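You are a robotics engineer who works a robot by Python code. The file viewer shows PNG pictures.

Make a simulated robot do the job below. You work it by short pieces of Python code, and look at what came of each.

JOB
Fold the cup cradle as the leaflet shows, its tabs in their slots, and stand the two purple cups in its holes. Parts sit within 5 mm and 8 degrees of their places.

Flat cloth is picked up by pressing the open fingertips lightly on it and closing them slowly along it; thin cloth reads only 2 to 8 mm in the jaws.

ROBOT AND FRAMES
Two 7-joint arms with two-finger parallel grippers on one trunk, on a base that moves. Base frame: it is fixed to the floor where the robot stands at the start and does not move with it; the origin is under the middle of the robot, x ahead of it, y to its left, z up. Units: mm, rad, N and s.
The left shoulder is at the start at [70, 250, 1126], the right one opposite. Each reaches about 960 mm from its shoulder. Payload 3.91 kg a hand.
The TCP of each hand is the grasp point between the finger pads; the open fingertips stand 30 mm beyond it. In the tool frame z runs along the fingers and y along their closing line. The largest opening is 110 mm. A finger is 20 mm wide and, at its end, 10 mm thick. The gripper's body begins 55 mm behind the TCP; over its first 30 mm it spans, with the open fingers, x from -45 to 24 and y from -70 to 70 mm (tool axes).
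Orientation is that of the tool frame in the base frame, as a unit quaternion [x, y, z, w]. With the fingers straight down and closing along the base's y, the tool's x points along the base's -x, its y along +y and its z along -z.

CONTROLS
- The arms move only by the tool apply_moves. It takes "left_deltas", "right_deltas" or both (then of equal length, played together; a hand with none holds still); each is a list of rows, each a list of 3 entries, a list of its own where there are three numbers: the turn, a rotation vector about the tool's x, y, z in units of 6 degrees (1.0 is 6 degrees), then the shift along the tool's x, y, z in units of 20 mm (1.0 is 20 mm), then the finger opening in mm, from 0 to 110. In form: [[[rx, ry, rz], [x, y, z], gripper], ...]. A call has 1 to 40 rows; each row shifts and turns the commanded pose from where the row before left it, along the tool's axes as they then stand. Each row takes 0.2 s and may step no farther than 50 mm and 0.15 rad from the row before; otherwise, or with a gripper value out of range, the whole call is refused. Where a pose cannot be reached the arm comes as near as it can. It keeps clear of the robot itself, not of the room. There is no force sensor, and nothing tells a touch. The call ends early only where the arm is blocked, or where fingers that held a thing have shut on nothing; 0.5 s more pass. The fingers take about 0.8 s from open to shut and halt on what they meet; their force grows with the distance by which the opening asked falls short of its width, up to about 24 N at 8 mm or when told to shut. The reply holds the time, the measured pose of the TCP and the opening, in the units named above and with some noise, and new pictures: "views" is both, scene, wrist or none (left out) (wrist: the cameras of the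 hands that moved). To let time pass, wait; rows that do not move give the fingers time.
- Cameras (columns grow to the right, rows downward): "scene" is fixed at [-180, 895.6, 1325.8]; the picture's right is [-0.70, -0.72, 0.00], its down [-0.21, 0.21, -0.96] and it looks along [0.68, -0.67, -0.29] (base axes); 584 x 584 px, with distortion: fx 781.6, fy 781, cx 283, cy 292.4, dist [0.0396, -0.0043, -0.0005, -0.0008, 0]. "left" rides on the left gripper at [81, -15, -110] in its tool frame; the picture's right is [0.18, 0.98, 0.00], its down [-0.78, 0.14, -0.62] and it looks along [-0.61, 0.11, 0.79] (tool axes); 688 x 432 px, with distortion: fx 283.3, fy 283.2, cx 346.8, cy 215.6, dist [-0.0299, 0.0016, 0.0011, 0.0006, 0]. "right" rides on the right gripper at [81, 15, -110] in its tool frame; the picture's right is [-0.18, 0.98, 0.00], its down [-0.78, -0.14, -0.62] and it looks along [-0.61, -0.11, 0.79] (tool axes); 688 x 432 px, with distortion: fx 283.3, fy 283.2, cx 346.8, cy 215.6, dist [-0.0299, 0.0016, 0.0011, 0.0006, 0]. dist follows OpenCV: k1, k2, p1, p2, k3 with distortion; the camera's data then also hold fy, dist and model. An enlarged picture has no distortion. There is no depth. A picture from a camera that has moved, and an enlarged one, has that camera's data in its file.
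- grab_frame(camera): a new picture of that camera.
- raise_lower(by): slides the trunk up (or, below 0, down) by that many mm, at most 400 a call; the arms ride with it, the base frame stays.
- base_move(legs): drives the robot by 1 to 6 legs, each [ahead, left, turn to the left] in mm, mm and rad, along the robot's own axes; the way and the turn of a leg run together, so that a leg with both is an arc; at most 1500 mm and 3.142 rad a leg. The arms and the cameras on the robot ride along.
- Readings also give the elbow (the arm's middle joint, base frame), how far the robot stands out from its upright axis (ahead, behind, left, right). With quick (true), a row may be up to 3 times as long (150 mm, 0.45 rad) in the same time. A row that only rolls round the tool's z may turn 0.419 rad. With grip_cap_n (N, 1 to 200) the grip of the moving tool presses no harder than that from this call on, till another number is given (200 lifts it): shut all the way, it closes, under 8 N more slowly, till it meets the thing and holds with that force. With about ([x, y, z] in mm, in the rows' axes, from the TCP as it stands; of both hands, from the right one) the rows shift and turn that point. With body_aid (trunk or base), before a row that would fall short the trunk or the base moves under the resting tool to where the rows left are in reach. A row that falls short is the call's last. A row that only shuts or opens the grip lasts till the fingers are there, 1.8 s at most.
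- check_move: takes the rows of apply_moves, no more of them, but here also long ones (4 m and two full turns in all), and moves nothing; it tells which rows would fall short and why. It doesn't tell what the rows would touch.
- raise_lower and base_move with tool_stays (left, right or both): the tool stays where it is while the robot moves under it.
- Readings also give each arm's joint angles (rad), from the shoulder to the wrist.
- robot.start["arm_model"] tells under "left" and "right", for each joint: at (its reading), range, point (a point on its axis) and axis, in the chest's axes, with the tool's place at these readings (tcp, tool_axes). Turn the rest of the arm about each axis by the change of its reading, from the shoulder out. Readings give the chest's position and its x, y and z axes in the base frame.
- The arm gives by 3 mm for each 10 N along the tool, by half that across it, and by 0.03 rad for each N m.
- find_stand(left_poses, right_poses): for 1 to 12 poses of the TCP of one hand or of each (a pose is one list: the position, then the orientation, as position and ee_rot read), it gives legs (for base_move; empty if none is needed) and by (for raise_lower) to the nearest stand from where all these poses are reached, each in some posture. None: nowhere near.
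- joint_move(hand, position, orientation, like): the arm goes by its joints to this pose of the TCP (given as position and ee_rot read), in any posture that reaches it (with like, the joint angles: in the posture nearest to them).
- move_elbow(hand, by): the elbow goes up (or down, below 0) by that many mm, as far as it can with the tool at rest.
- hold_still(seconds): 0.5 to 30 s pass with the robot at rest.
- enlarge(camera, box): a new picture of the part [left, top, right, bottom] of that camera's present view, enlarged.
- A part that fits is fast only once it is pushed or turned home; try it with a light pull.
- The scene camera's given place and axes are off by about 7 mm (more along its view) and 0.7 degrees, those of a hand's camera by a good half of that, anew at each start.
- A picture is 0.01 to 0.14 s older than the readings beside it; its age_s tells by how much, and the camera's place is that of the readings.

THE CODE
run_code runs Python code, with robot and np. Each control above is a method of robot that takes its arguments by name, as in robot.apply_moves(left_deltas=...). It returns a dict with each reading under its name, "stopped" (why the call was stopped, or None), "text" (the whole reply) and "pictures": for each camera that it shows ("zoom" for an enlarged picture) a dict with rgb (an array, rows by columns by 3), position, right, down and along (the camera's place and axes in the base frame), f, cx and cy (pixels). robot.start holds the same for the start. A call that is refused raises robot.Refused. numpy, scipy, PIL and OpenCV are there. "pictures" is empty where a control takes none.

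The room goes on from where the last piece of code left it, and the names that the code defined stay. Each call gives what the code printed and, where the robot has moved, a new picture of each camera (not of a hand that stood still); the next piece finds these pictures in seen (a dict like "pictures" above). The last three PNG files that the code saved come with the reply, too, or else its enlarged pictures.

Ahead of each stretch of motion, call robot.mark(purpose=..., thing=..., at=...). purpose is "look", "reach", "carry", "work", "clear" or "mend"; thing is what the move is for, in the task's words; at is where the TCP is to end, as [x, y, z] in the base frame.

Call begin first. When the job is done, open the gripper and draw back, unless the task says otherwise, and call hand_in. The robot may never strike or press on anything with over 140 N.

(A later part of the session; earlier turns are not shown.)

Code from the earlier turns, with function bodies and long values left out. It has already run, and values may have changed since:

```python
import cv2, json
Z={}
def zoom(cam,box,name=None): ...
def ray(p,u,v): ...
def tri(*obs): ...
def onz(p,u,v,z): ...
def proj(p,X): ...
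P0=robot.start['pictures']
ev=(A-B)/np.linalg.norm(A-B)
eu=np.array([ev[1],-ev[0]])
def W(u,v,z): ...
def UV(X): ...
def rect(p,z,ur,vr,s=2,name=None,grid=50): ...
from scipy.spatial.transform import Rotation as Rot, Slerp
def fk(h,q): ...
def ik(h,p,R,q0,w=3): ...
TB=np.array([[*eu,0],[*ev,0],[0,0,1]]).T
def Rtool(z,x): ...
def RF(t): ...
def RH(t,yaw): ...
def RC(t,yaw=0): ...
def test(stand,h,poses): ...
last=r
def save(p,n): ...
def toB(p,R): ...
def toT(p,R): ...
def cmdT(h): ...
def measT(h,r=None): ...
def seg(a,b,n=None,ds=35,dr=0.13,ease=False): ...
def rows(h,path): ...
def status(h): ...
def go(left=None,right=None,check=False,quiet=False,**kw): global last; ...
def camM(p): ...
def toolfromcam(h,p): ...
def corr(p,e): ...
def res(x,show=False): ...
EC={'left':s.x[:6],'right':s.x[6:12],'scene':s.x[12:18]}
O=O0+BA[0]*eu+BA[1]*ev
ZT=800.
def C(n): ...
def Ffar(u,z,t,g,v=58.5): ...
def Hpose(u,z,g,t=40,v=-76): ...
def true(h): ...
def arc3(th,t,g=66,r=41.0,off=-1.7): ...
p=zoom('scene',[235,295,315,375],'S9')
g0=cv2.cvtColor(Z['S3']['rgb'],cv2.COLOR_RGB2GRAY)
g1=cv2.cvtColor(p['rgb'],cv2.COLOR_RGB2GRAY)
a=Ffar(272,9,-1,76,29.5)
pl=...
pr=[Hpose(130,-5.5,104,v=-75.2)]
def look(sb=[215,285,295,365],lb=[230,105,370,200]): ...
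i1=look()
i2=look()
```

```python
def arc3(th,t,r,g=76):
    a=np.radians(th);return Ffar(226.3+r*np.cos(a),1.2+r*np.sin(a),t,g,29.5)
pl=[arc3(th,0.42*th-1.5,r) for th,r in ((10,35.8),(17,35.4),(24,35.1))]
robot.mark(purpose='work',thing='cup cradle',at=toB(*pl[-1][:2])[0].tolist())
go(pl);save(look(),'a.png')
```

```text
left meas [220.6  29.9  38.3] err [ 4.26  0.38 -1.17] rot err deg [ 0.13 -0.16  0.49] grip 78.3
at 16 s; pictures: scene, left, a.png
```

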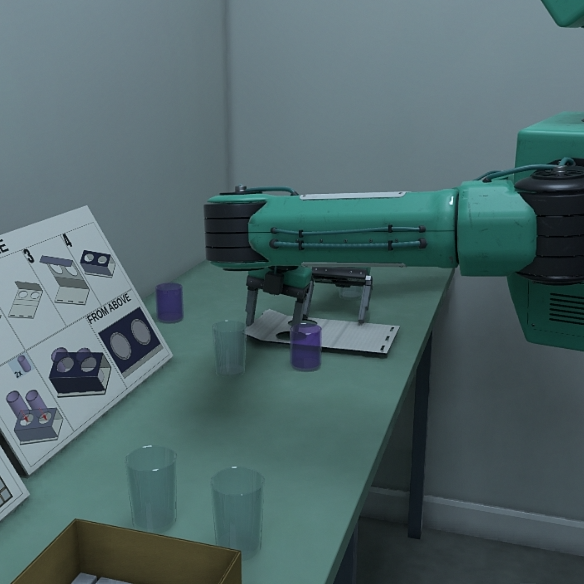

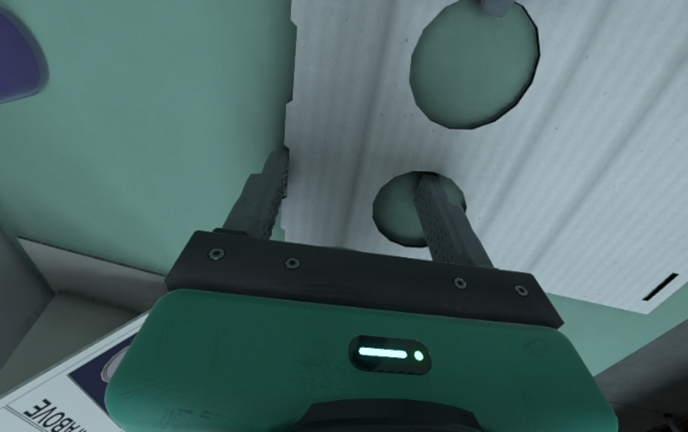

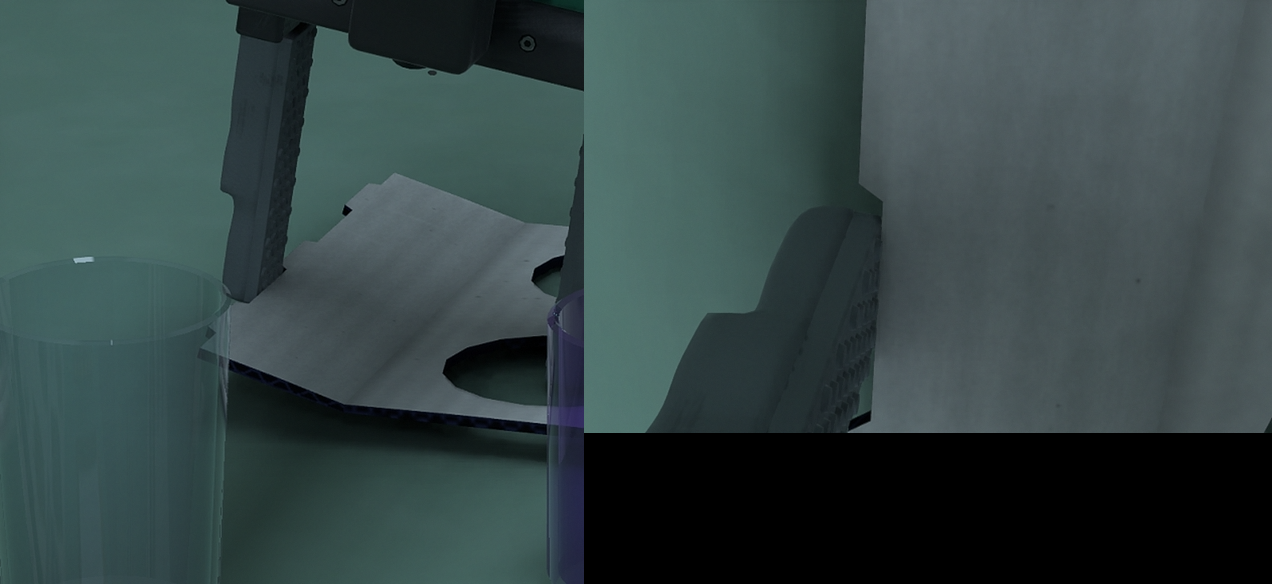

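```python
pl=[arc3(th,0.42*th-1.5,r) for th,r in ((31,34.6),(39,34.4),(47,34.4),(55,34.4))]
robot.mark(purpose='work',thing='cup cradle',at=toB(*pl[-1][:2])[0].tolist())
go(pl);save(look(),'a.png')
```

```text
left meas [202.3  31.1  46.3] err [2.65 1.58 3.02] rot err deg [ 0.15 -0.56  0.7 ] grip 76.4
at 17 s; pictures: scene, left, a.png
```

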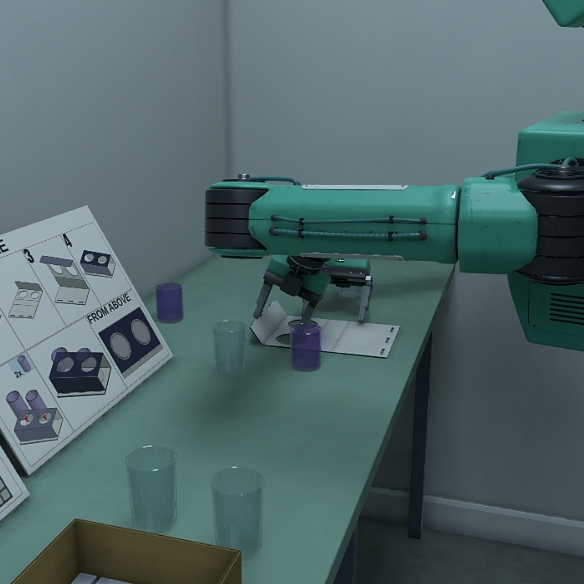

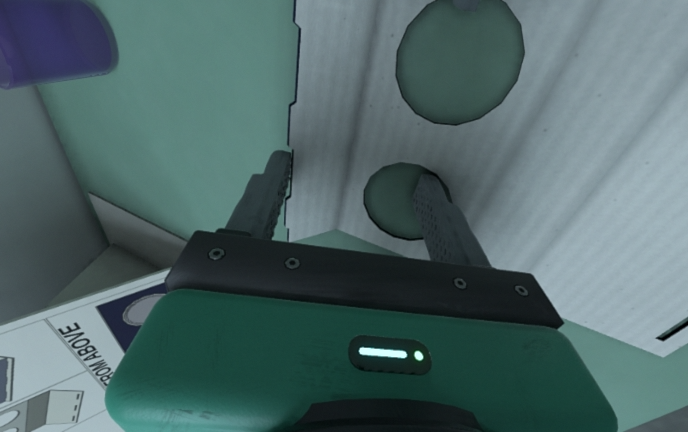

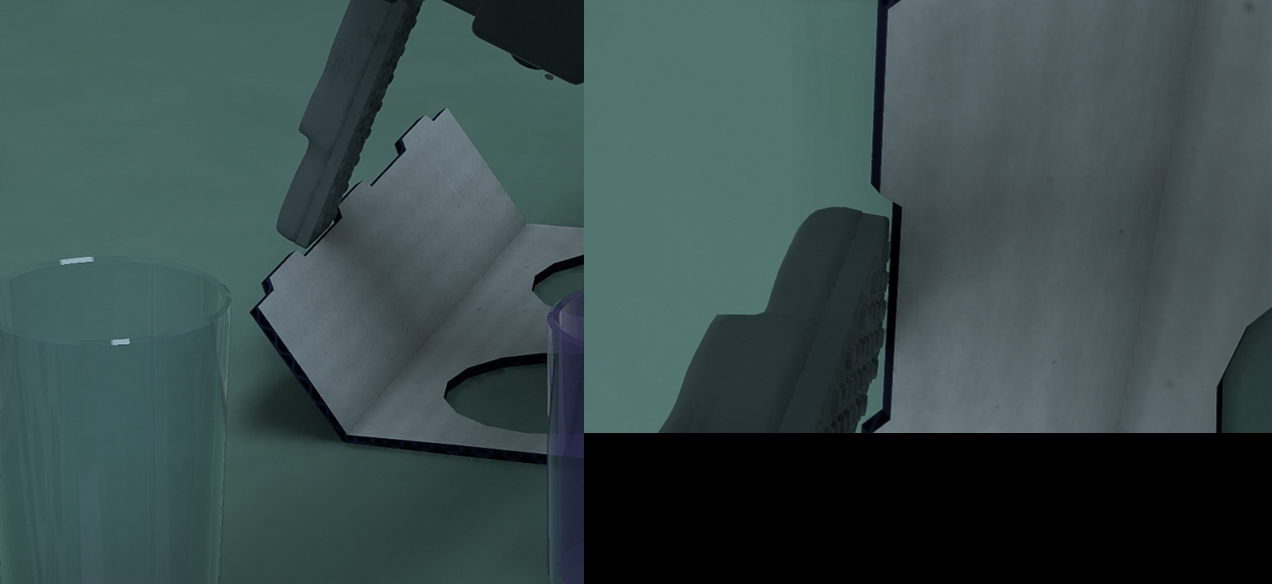

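```python
def T3(X): return toT(X,np.eye(3))[0].round(1)
def onv(p,a,b,v):
    o,d=ray(p,a,b);o=toT(o,np.eye(3))[0];d=TB.T@d;return (o+d*(v-o[1])/d[1]).round(1)
def onzT(p,a,b,z): return T3(onz(p,a,b,z+ZT))
p=corr(Z['G1'],EC['scene']);o,d=ray(p,503,261);X=o+d*(-283.3-o[1])/d[1];t,R=toolfromcam('right',P0['right']);print('cube in tool',R.T@(X-t))
p=corr(Z['G2'],EC['scene']);o,d=ray(p,444,330);X=o+d*(101.7-o[1])/d[1];t,R=toolfromcam('left',P0['left']);print('cube in tool',R.T@(X-t), 'size',98*np.linalg.norm(X-o)/p['f'])
for h,sg in (('left',-1),('right',1)):
    t,R=true(h);print(h,'cube',(t+R@[89,sg*16,-120]).round())
print(onv(C('S'),256,308,83.3),onv(C('S'),347,435,83.3),onv(C('S'),448,109,-83.3),onv(C('S'),526,223,-83.3))
save(zoom('scene',[235,230,405,400],'S'),'a.png')
save(robot.grab_frame(camera='right')['pictures']['right'],'b.png')
save(zoom('left',[340,140,500,250],'L'),'c.png');print(last['text'])
```

```text
cube in tool [  85.04384105   15.         -120.71312247]
cube in tool [  86.57662708  -14.96421626 -122.32196793] size 35.93588496028429
left cam-tcp [202.5  30.8  47. ] minus cmd [2.8 1.3 3.7]
left cube [173. -58. 164.]
right cam-tcp [128.7 -88.6  32.2] minus cmd [-1.3 -1.8  8.3]
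right cube [145. -98. 181.]
[248.1  83.3  33.6] [224.3  83.3   2.2] [251.6 -83.3  33.6] [228.9 -83.3   2.4]
t: 16.7
left_position: [821.2, -83.2, 846.3]
left_ee_rot: [0.844, -0.501, 0.097, -0.166]
left_grip_width: 76.4
left_joint angles: [1.532, 0.173, -1.791, 1.646, -2.019, 1.401, 0.175]
left_elbow: [599.2, 206.2, 1106.0]
right_position: [813.1, -222.2, 830.4]
right_ee_rot: [0.476, 0.809, 0.175, -0.298]
right_grip_width: 103.8
right_joint angles: [1.07, 0.915, -1.293, 1.784, -1.278, 1.121, -1.091]
right_elbow: [706.9, -658.7, 1007.6]
left joints allow a turn about the tool's z of: [3.142, -3.491]
trunk travel left (down, up): [-561.0, 379.0]
robot x, y, heading: [245.4, -222.3, 0.31]
stands out: [648.0, 290.0, 365.0, 636.0]
chest position: [248.9, -224.0, 1126.6]
chest axes: [[0.9513, 0.3082, -0.0022], [-0.3082, 0.9513, 0.0003], [0.0022, 0.0004, 1.0]]
at 17 s; pictures: a.png, b.png, c.png
```

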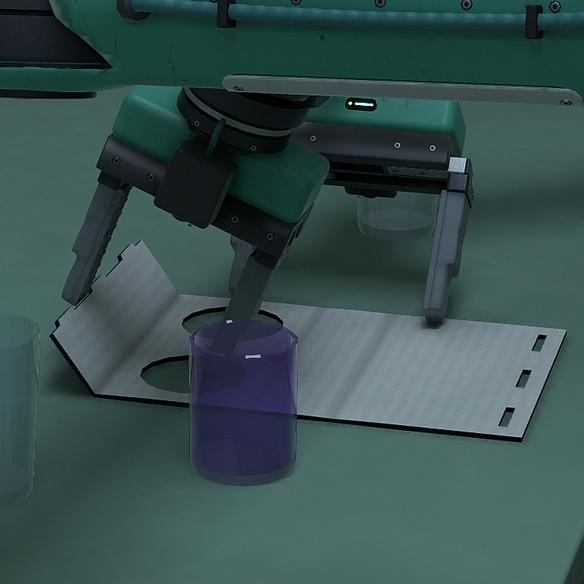

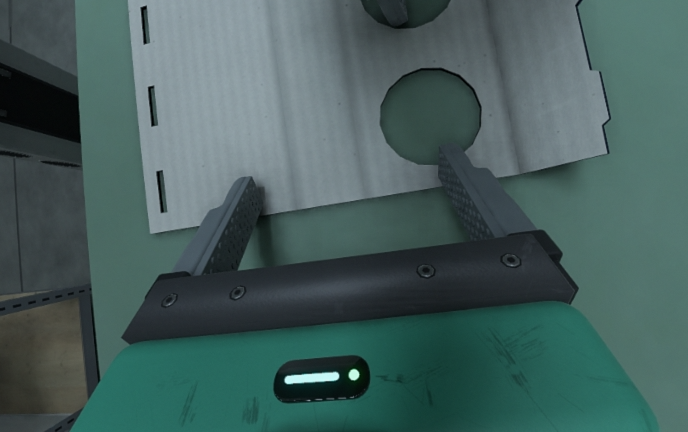

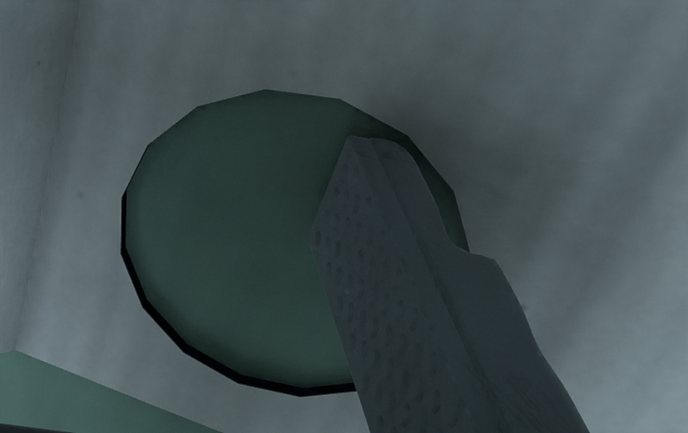

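```python
def Rz(a): return Rot.from_euler('z',a,degrees=True).as_matrix()
pl=[Ffar(254,33,17,76,30),Ffar(260,27,11,76,36),Ffar(263,18,5,76,47),(np.array([226.3,55,40]),Rz(1.3)@RF(0),76)]
robot.mark(purpose='reach',thing='cup cradle',at=toB(*pl[-1][:2])[0].tolist())
go(pl);save(look(lb=[230,60,460,240]),'a.png')
```

```text
left meas [227.3  53.6  41.8] err [ 0.97 -1.39  1.8 ] rot err deg [-0.12  0.2  -0.17] grip 75.9
at 18 s; pictures: scene, left, a.png
```

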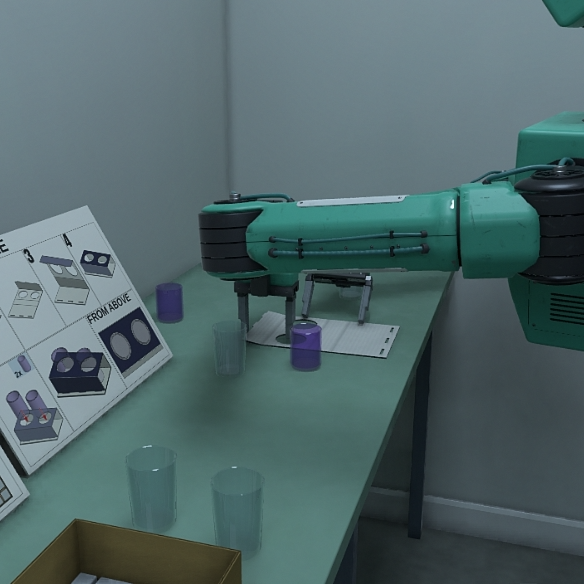

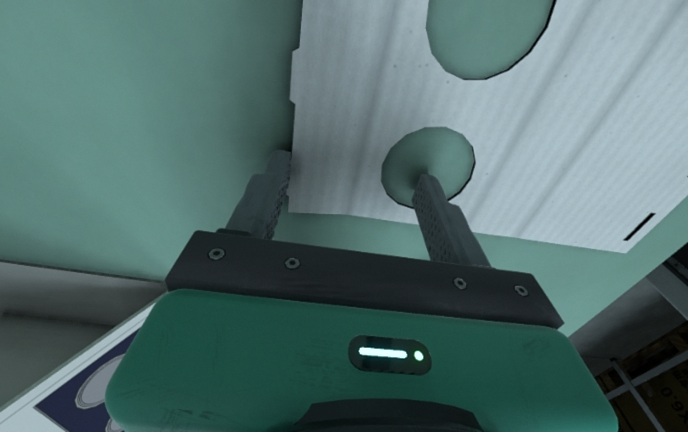

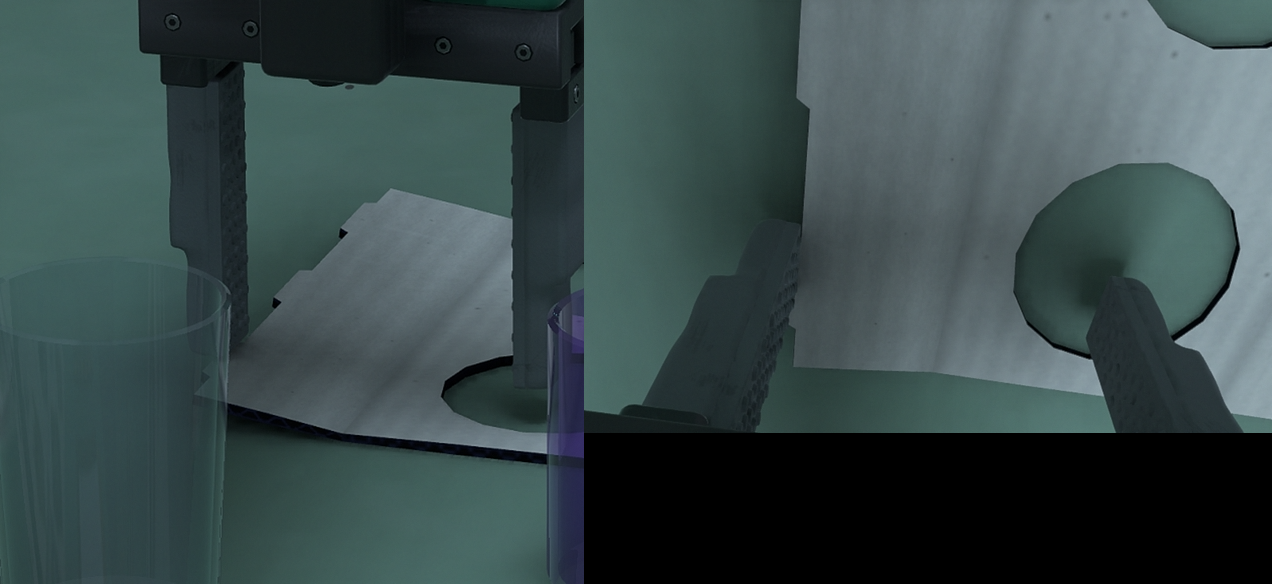

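```python
pl=[(np.array([231,55,41]),Rz(1.3)@RF(0),76),(np.array([236,55,41]),Rz(1.3)@RF(0),76)]
robot.mark(purpose='mend',thing='cup cradle',at=toB(*pl[-1][:2])[0].tolist())
go(pl);save(look(lb=[230,60,460,240]),'a.png')
```

```text
left meas [235.1  52.4  40.9] err [-0.88 -2.61 -0.1 ] rot err deg [-0.06  0.1  -0.07] grip 76.0
at 19 s; pictures: scene, left, a.png
```

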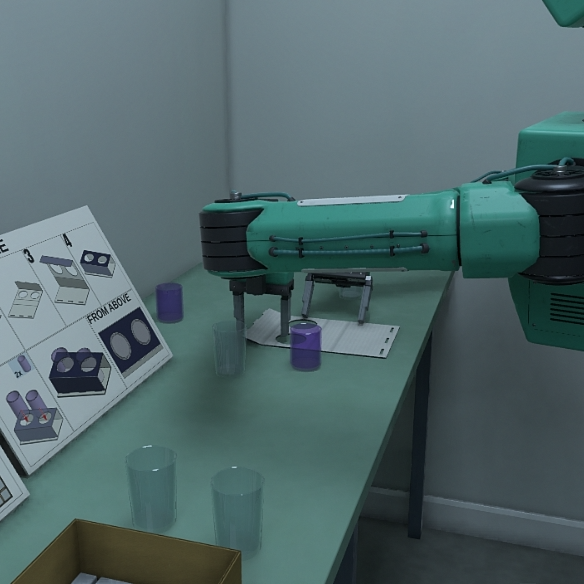

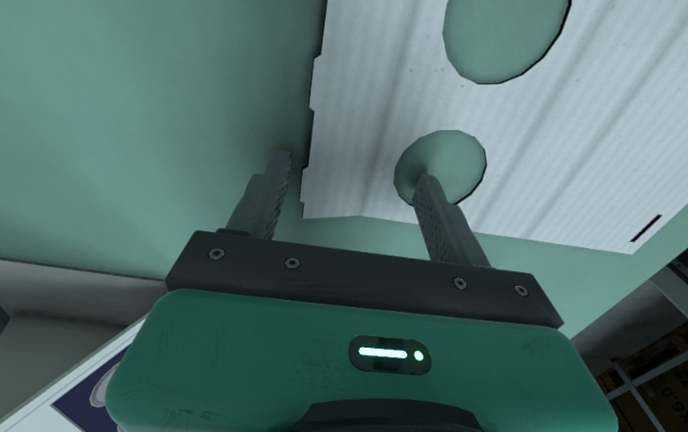

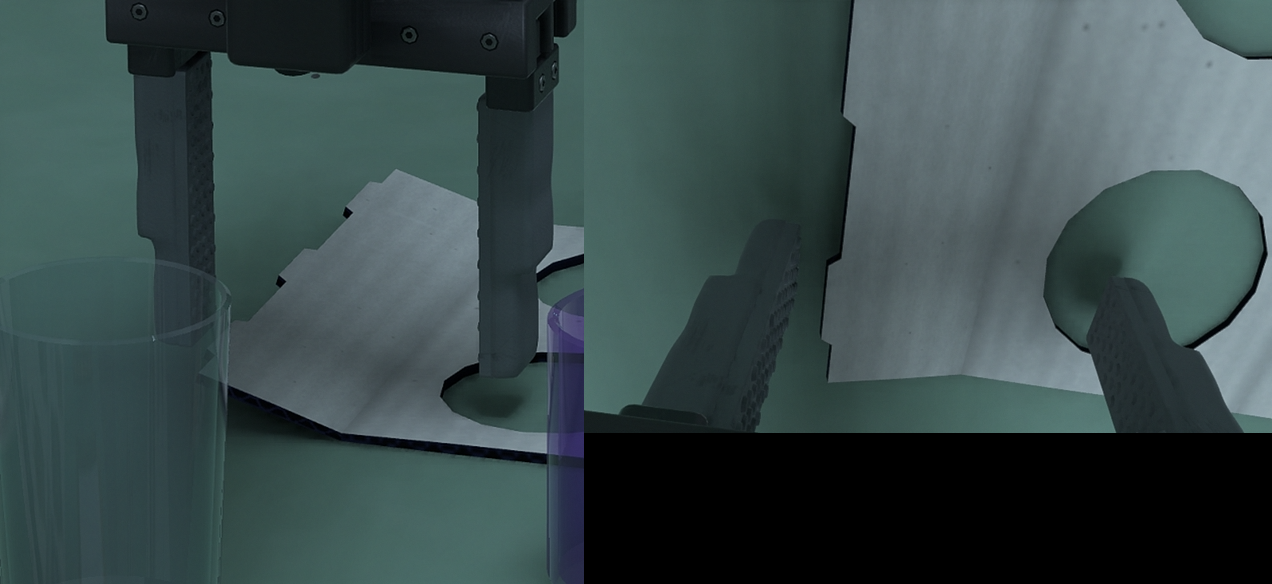

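```python
def Fp(u,z,t,g,v=56,yaw=1.3): return (np.array([u,v,z],float),Rz(yaw)@RF(t),g)
pl=[Fp(235,33,0,76),Fp(231,32.5,0,76),Fp(229,34.5,0,76),Fp(227.3,39,0,76),Fp(225.3,44,0,76)]
robot.mark(purpose='work',thing='cup cradle',at=toB(*Fp(220,50,7,0)[:2])[0].tolist())
go(pl);save(look(lb=[230,60,460,240]),'a.png')
```

```text
left meas [224.1  53.1  43.5] err [-1.21 -2.85 -0.5 ] rot err deg [-0.16  0.04 -0.07] grip 76.4
at 20 s; pictures: scene, left, a.png
```

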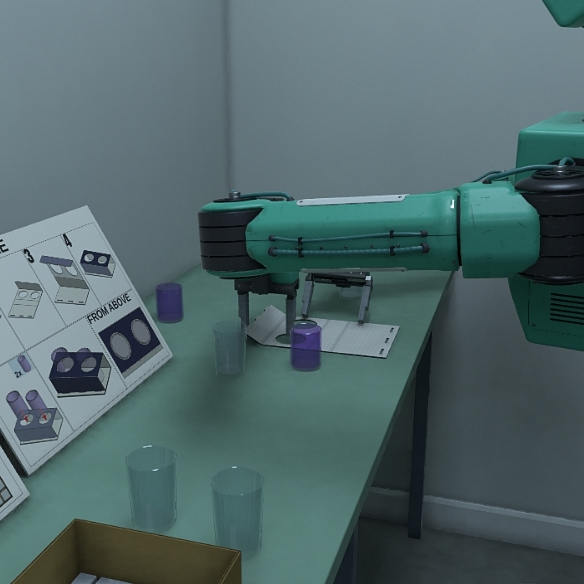

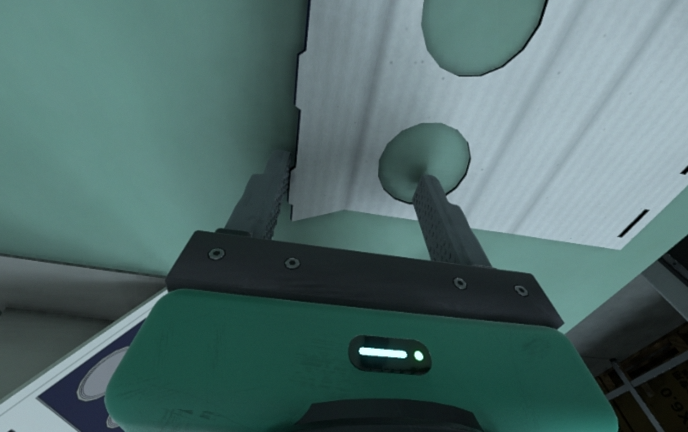

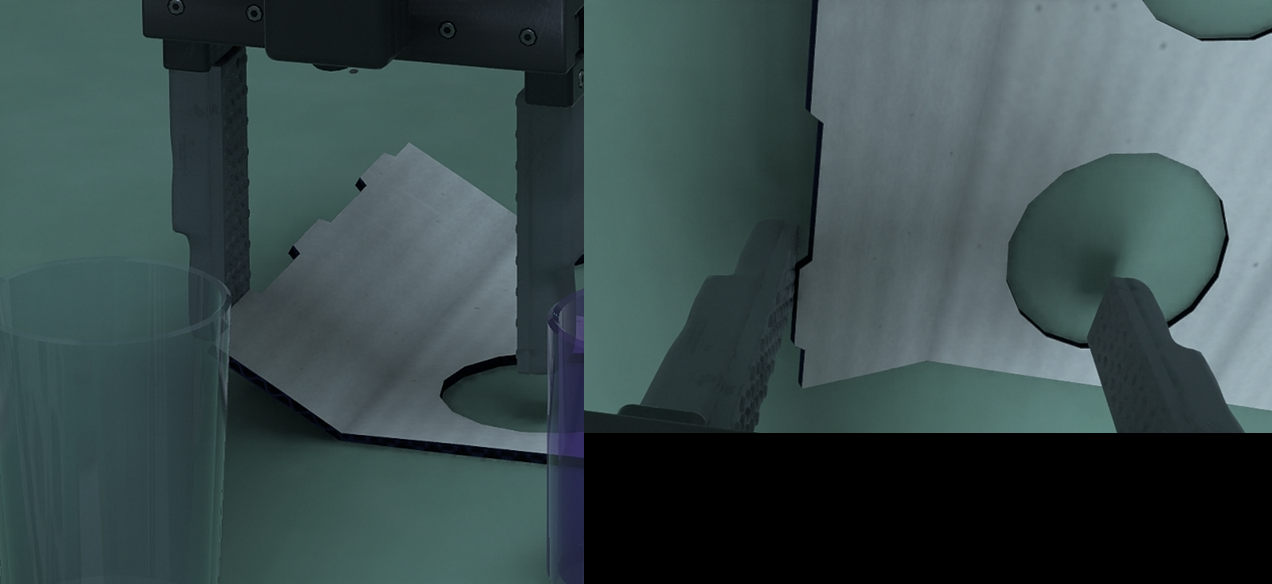

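```python
def wall3(t,g,r=50): return Fp(227-r*np.sin(np.radians(t)),2+r*np.cos(np.radians(t)),t,g,v=57)
pl=[Fp(225.5,49,0,68),Fp(226,54,0,56),Fp(226.5,56,0,40),Fp(227,54,0,20),wall3(0,0),wall3(5,0),wall3(10,0)]
go(pl);i1=look(lb=[230,60,460,240]);Z['Sa']=Z['S']
go([wall3(10,44)]);i2=look(lb=[230,60,460,240]);save(i1,'a.png');save(i2,'b.png')
```

```text
left meas [216.2  53.9  55.4] err [-2.09 -3.08  4.16] rot err deg [-0.11  0.63  0.  ] grip 2.2
left meas [219.4  55.9  51.6] err [ 1.09 -1.15  0.36] rot err deg [ 0.1   0.08 -0.04] grip 44.4
at 23 s; pictures: scene, left, a.png, b.png
```

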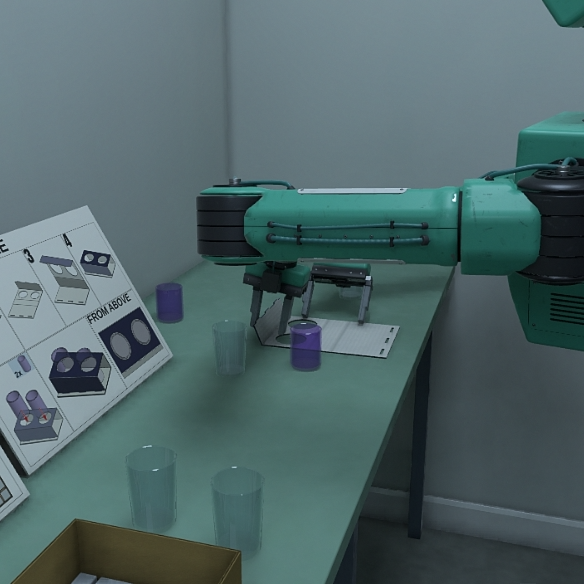

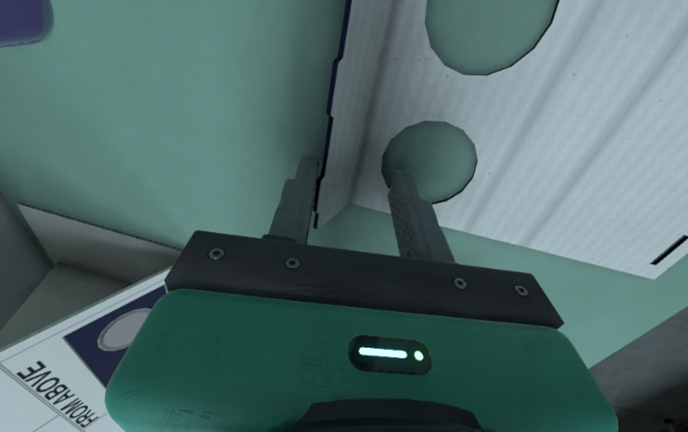

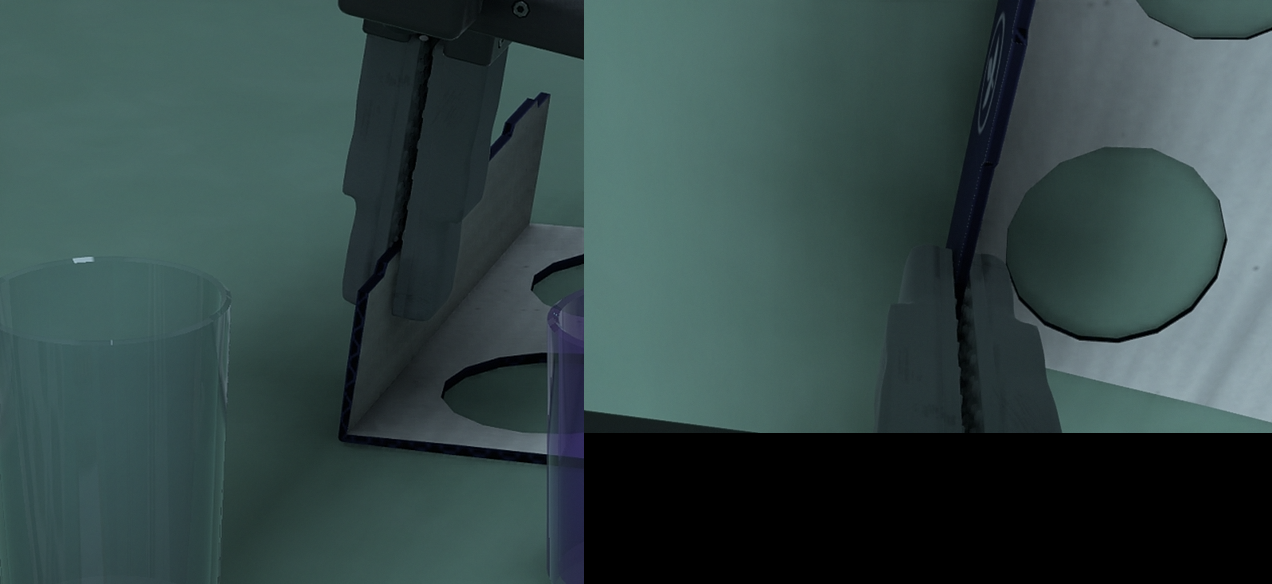

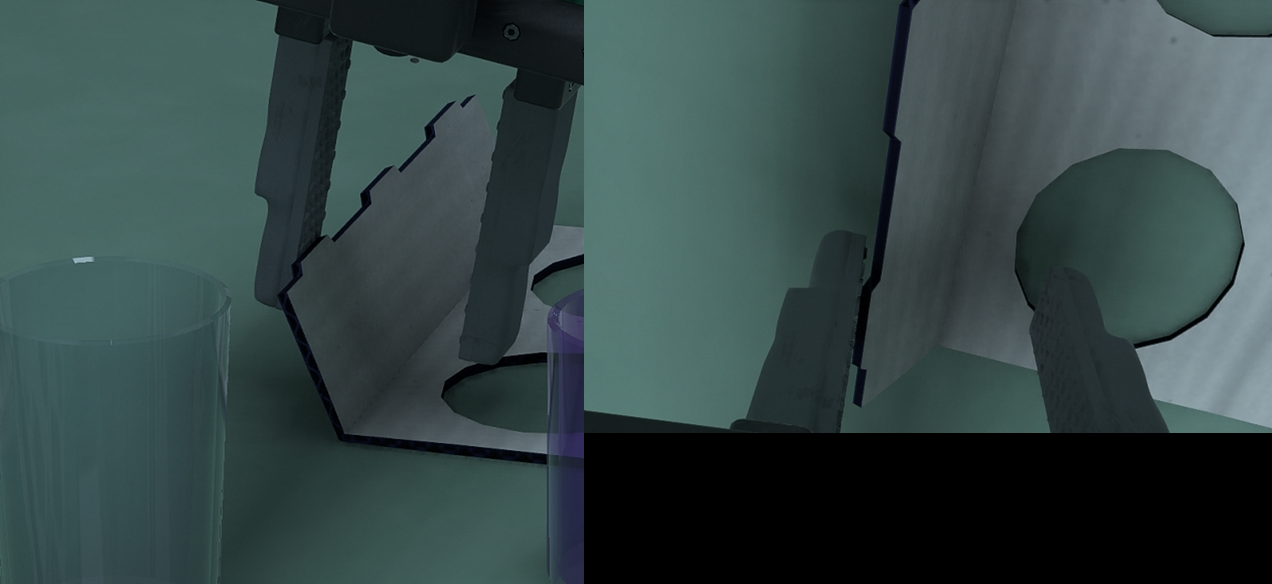

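```python
def wall3(t,g,r=50): return Fp(225.8-r*np.sin(np.radians(t)),1.5+r*np.cos(np.radians(t)),t,g,v=57)
pl=[wall3(10,20,53),wall3(10,0,53),wall3(10,0,53)]+[wall3(t,0,53) for t in (17,24,31,38,44)]
go(pl,check=True)
robot.mark(purpose='work',thing='cup cradle',at=toB(*pl[-1][:2])[0].tolist())
go(pl);i1=look(lb=[230,60,460,240]);Z['Sa']=Z['S'];save(i1,'a.png');print(last['left_joint angles'])
```

```text
every row is in reach
left meas [188.4  54.3  39.9] err [-0.61 -2.68  0.27] rot err deg [-0.22 -0.16 -0.16] grip 2.4
[1.56, 0.164, -1.96, 1.847, -2.419, 1.52, 0.497]
at 25 s; pictures: scene, left, a.png
```

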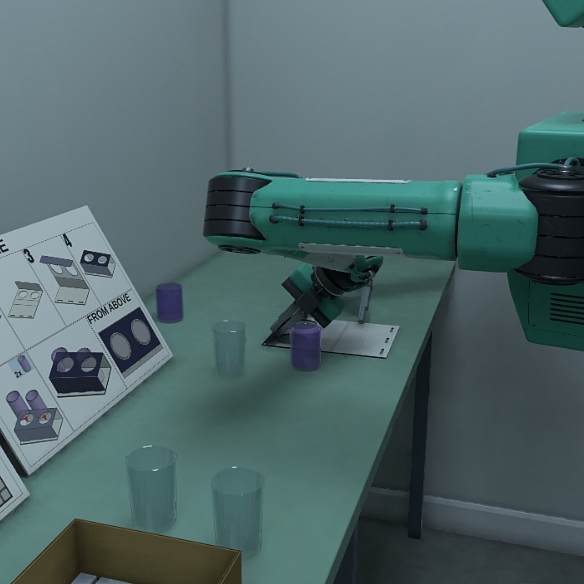

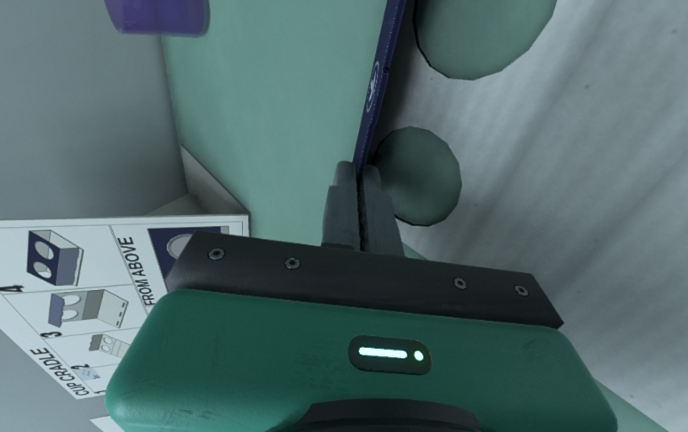

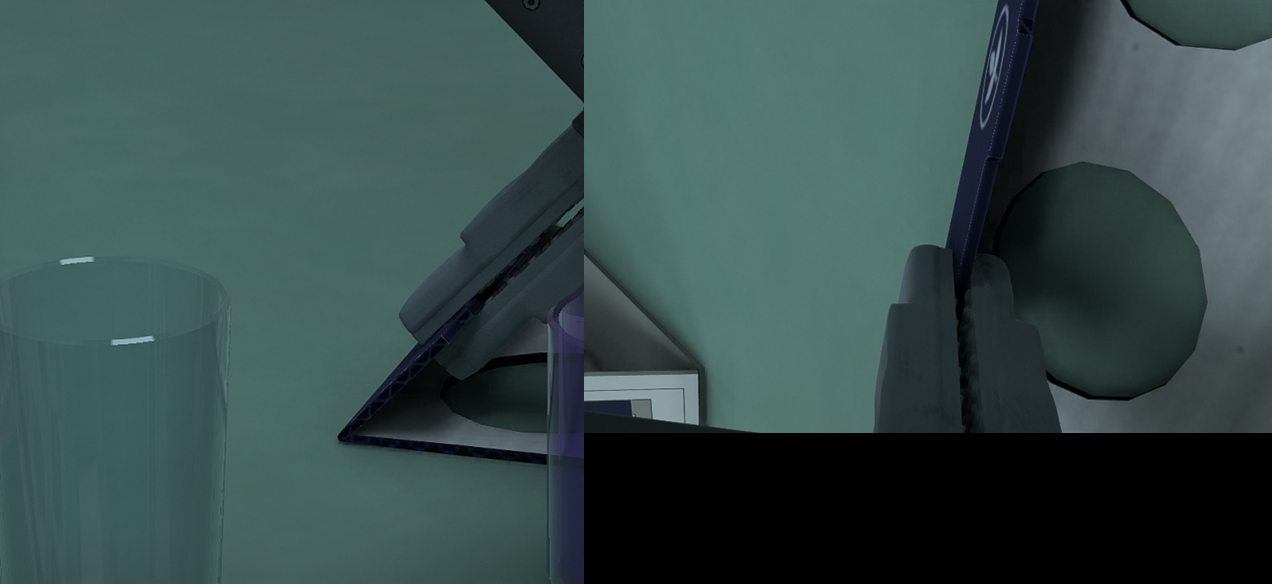

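```python
pl=[wall3(t,g,52) for t,g in ((37,0),(29,0),(22,0),(15,16),(7,28),(0,34))]
robot.mark(purpose='work',thing='cup cradle',at=toB(*pl[-1][:2])[0].tolist())
go(pl);i1=look(lb=[230,60,460,240]);save(i1,'a.png')
```

```text
left meas [224.1  55.5  55.2] err [-1.7  -1.48  1.7 ] rot err deg [-0.02  0.26 -0.17] grip 33.9
at 26 s; pictures: scene, left, a.png
```

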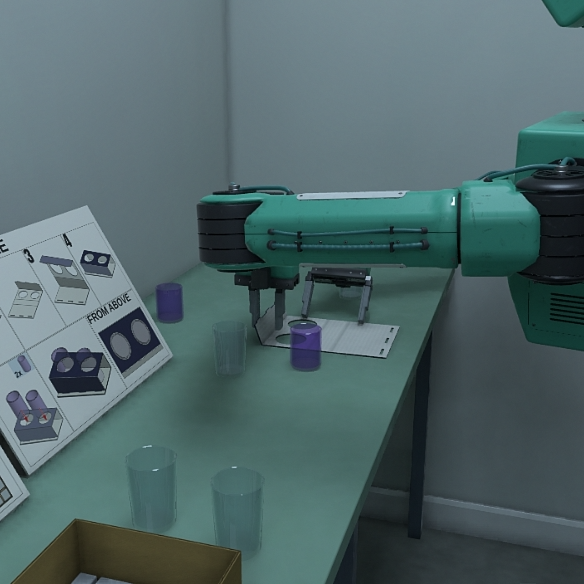

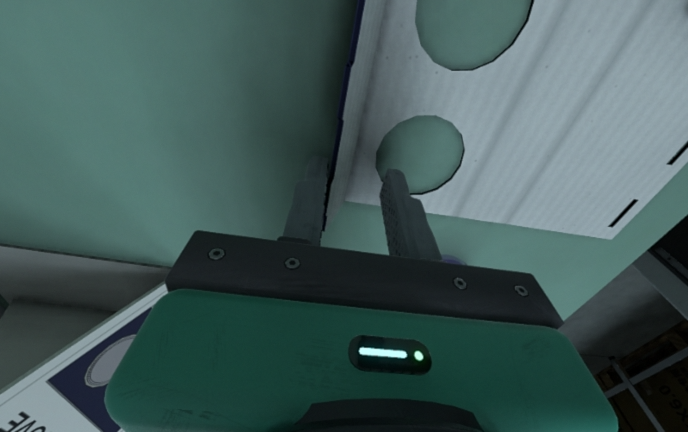

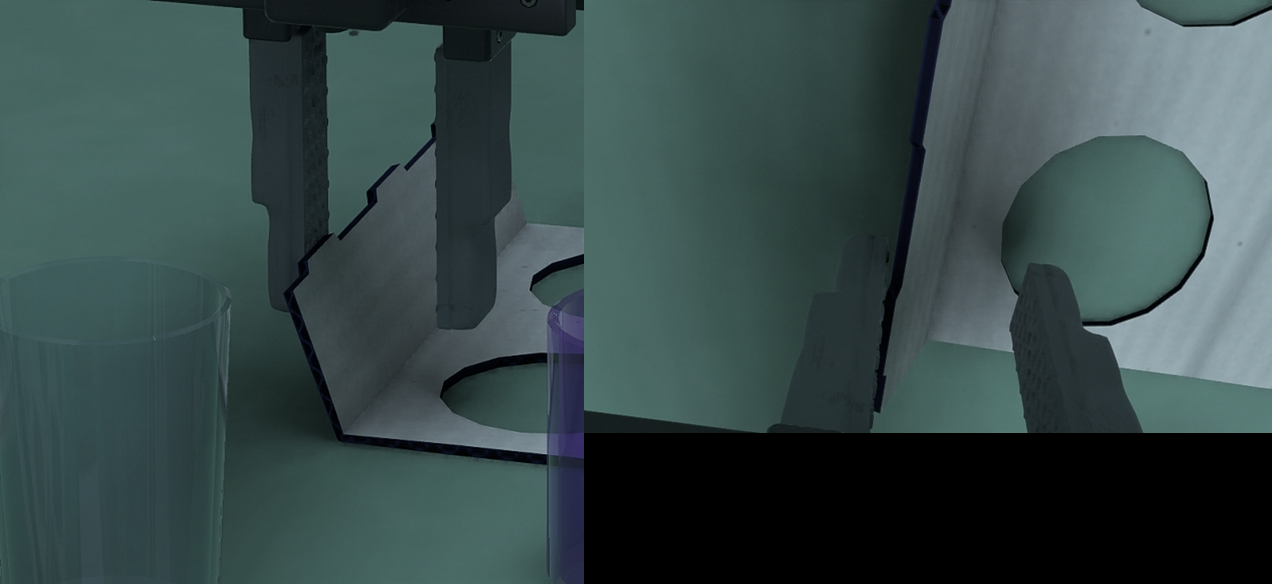

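```python
go([wall3(0,76,44)]);i1=look(lb=[230,60,460,240]);save(i1,'a.png')
```

```text
left meas [225.8  55.4  45.3] err [-0.05 -1.57 -0.2 ] rot err deg [ 0.1   0.06 -0.17] grip 75.4
at 27 s; pictures: scene, left, a.png
```

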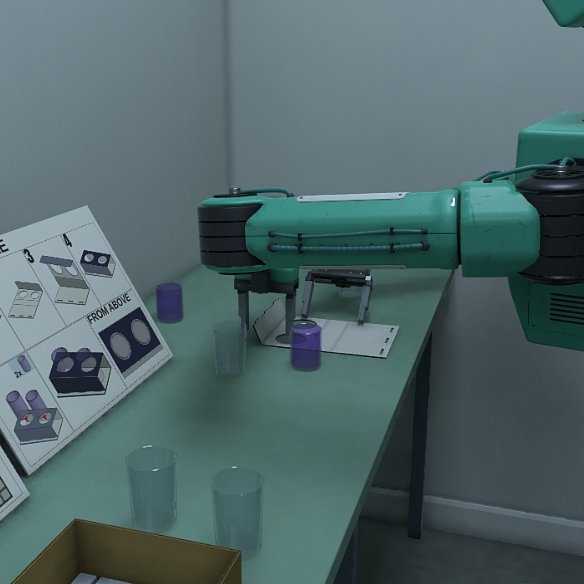

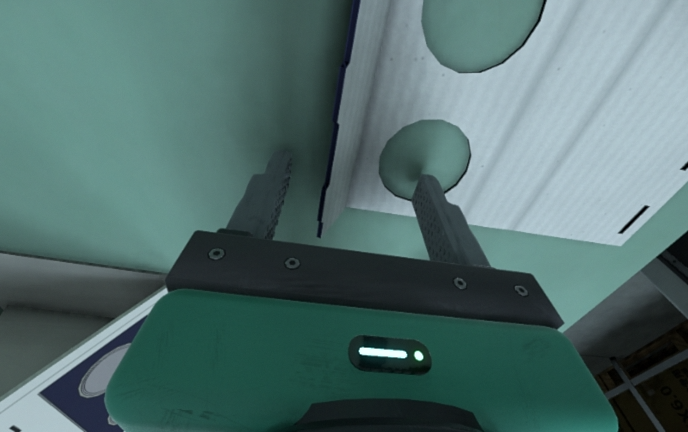

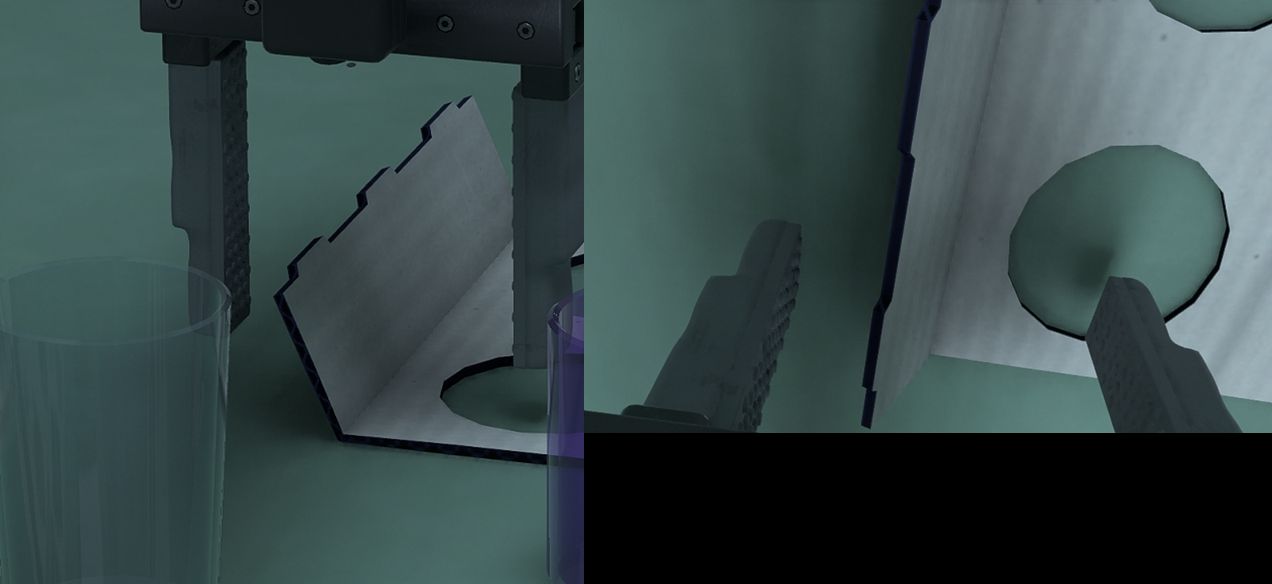

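```python
a=Hpose(130,5,104);b=Hpose(124,13,80,41);c=Hpose(62,13,44,45,-75)
pr=[a,b]+seg(b,c,3)+[Hpose(59,7,44,45,-75),Hpose(59,1,44,45,-75),Hpose(59,-3.5,44,45,-74.5)]
robot.mark(purpose='reach',thing='cup cradle',at=toB(*pr[-1][:2])[0].tolist())
go(right=pr);true('right')
save(zoom('scene',[325,300,405,380],'S10'),'a.png');save(zoom('right',[200,0,688,260],'R10'),'b.png')
rect(C('R10'),803.3,(-10,240),(-100,30),4,'c.png');
```

```text
right meas [ 60.7 -89.9  31.1] err [ 1.72 -1.24  6.32] rot err deg [ 0.72 -0.22 -0.07] grip 43.9
right cam-tcp [ 58.9 -88.2  31.2] minus cmd [-0.1  0.5  6.4]
at 29 s; pictures: scene, right, a.png, b.png, c.png
```

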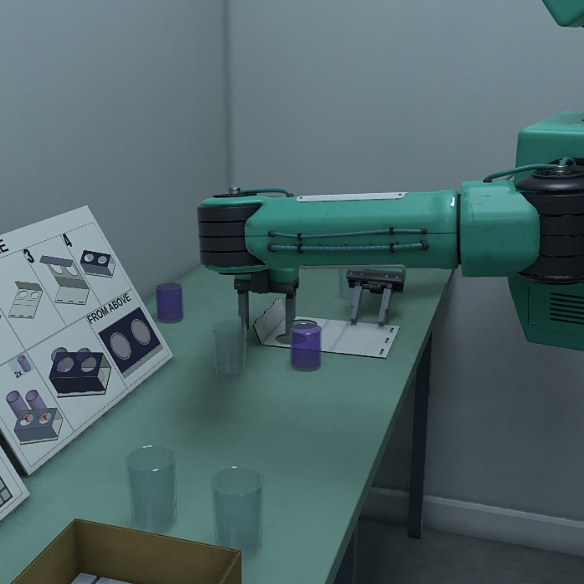

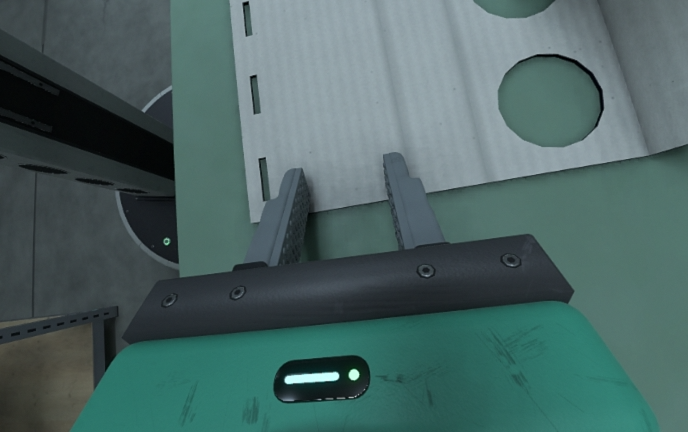

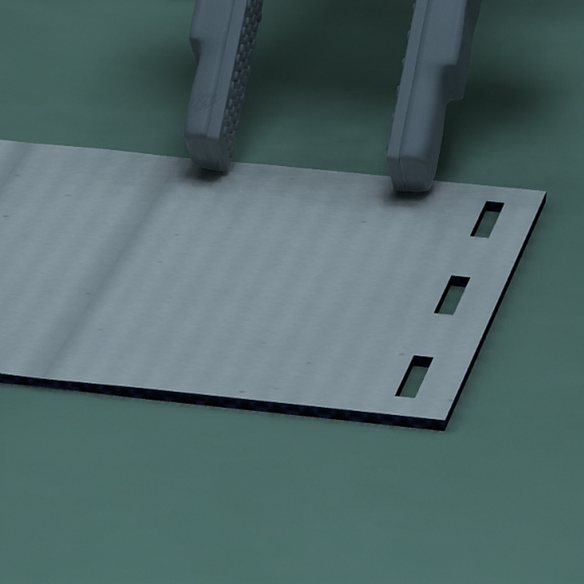

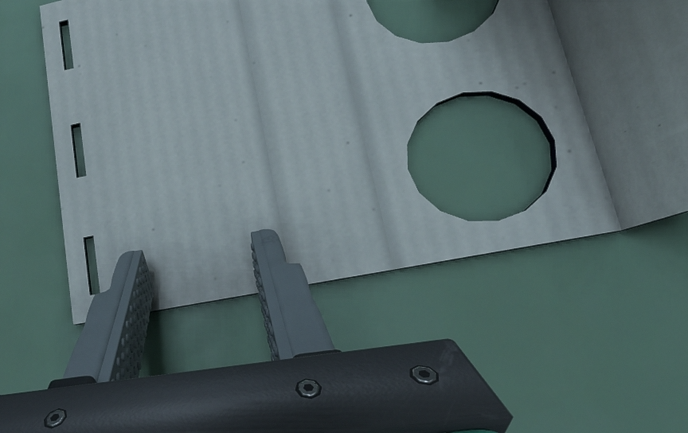

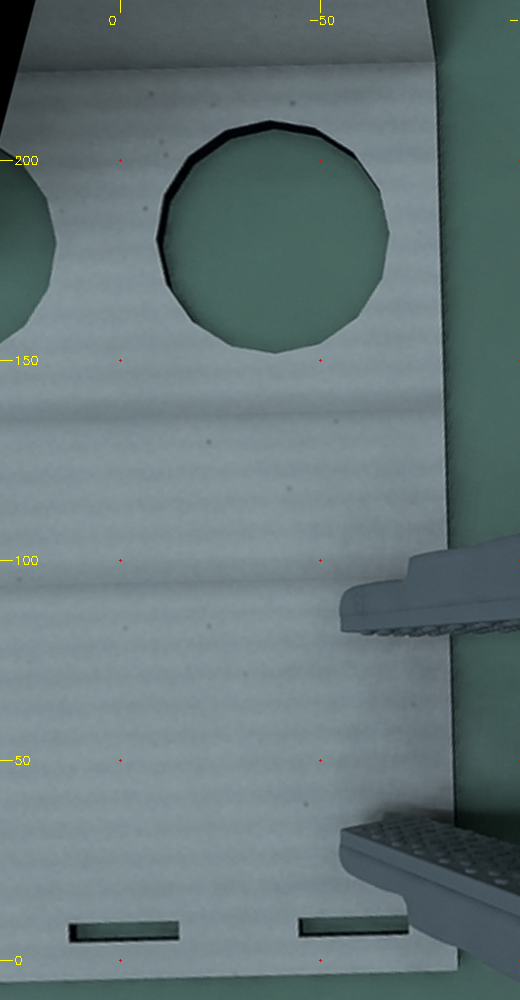

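```python
O=O-3.3*eu-1.0*ev;a=np.radians(1.35);eu,ev=np.cos(a)*eu+np.sin(a)*ev,-np.sin(a)*eu+np.cos(a)*ev
TB=np.array([[*eu,0],[*ev,0],[0,0,1]]).T
OFF=np.array([0.4,1.2,-0.6])
def dirv(a): a=np.radians(a);return np.array([np.cos(a),0,np.sin(a)])
def chain(t1,t2,t3):
    c1=np.array([98.6,0,1.7]);c2=c1+42.4*dirv(t1);c3=c2+86.9*dirv(t1+t2);return c1,c2,c3,c3+43.5*dirv(t1+t2+t3)
def gripw(t1,t2,t3,g=0,r=46):
    return (chain(t1,t2,t3)[2]+r*dirv(t1+t2+t3)+OFF,RF(t1+t2+t3-90),g)
b=gripw(0,0,65,24)
pl=seg(cmdT('left'),b,4);pl=[(p+[0,0,dz],R,g) for (p,R,_),g,dz in zip(pl,(76,60,44,28),(3,5,3,0))]+[gripw(0,0,65,0)]
up=[gripw(90*s,10*min(1,2*s),65-15*s) for s in np.linspace(0,1,13)[1:]]
go(pl+up,check=True)
robot.mark(purpose='reach',thing='cup cradle',at=toB(*pl[-1][:2])[0].tolist())
go(pl);save(look(lb=[230,60,460,240]),'a.png')
```

```text
every row is in reach
left meas [249.6  -0.6  42. ] err [ 1.88 -1.83 -0.79] rot err deg [-0.01 -0.09 -0.09] grip 2.4
at 31 s; pictures: scene, left, a.png
```

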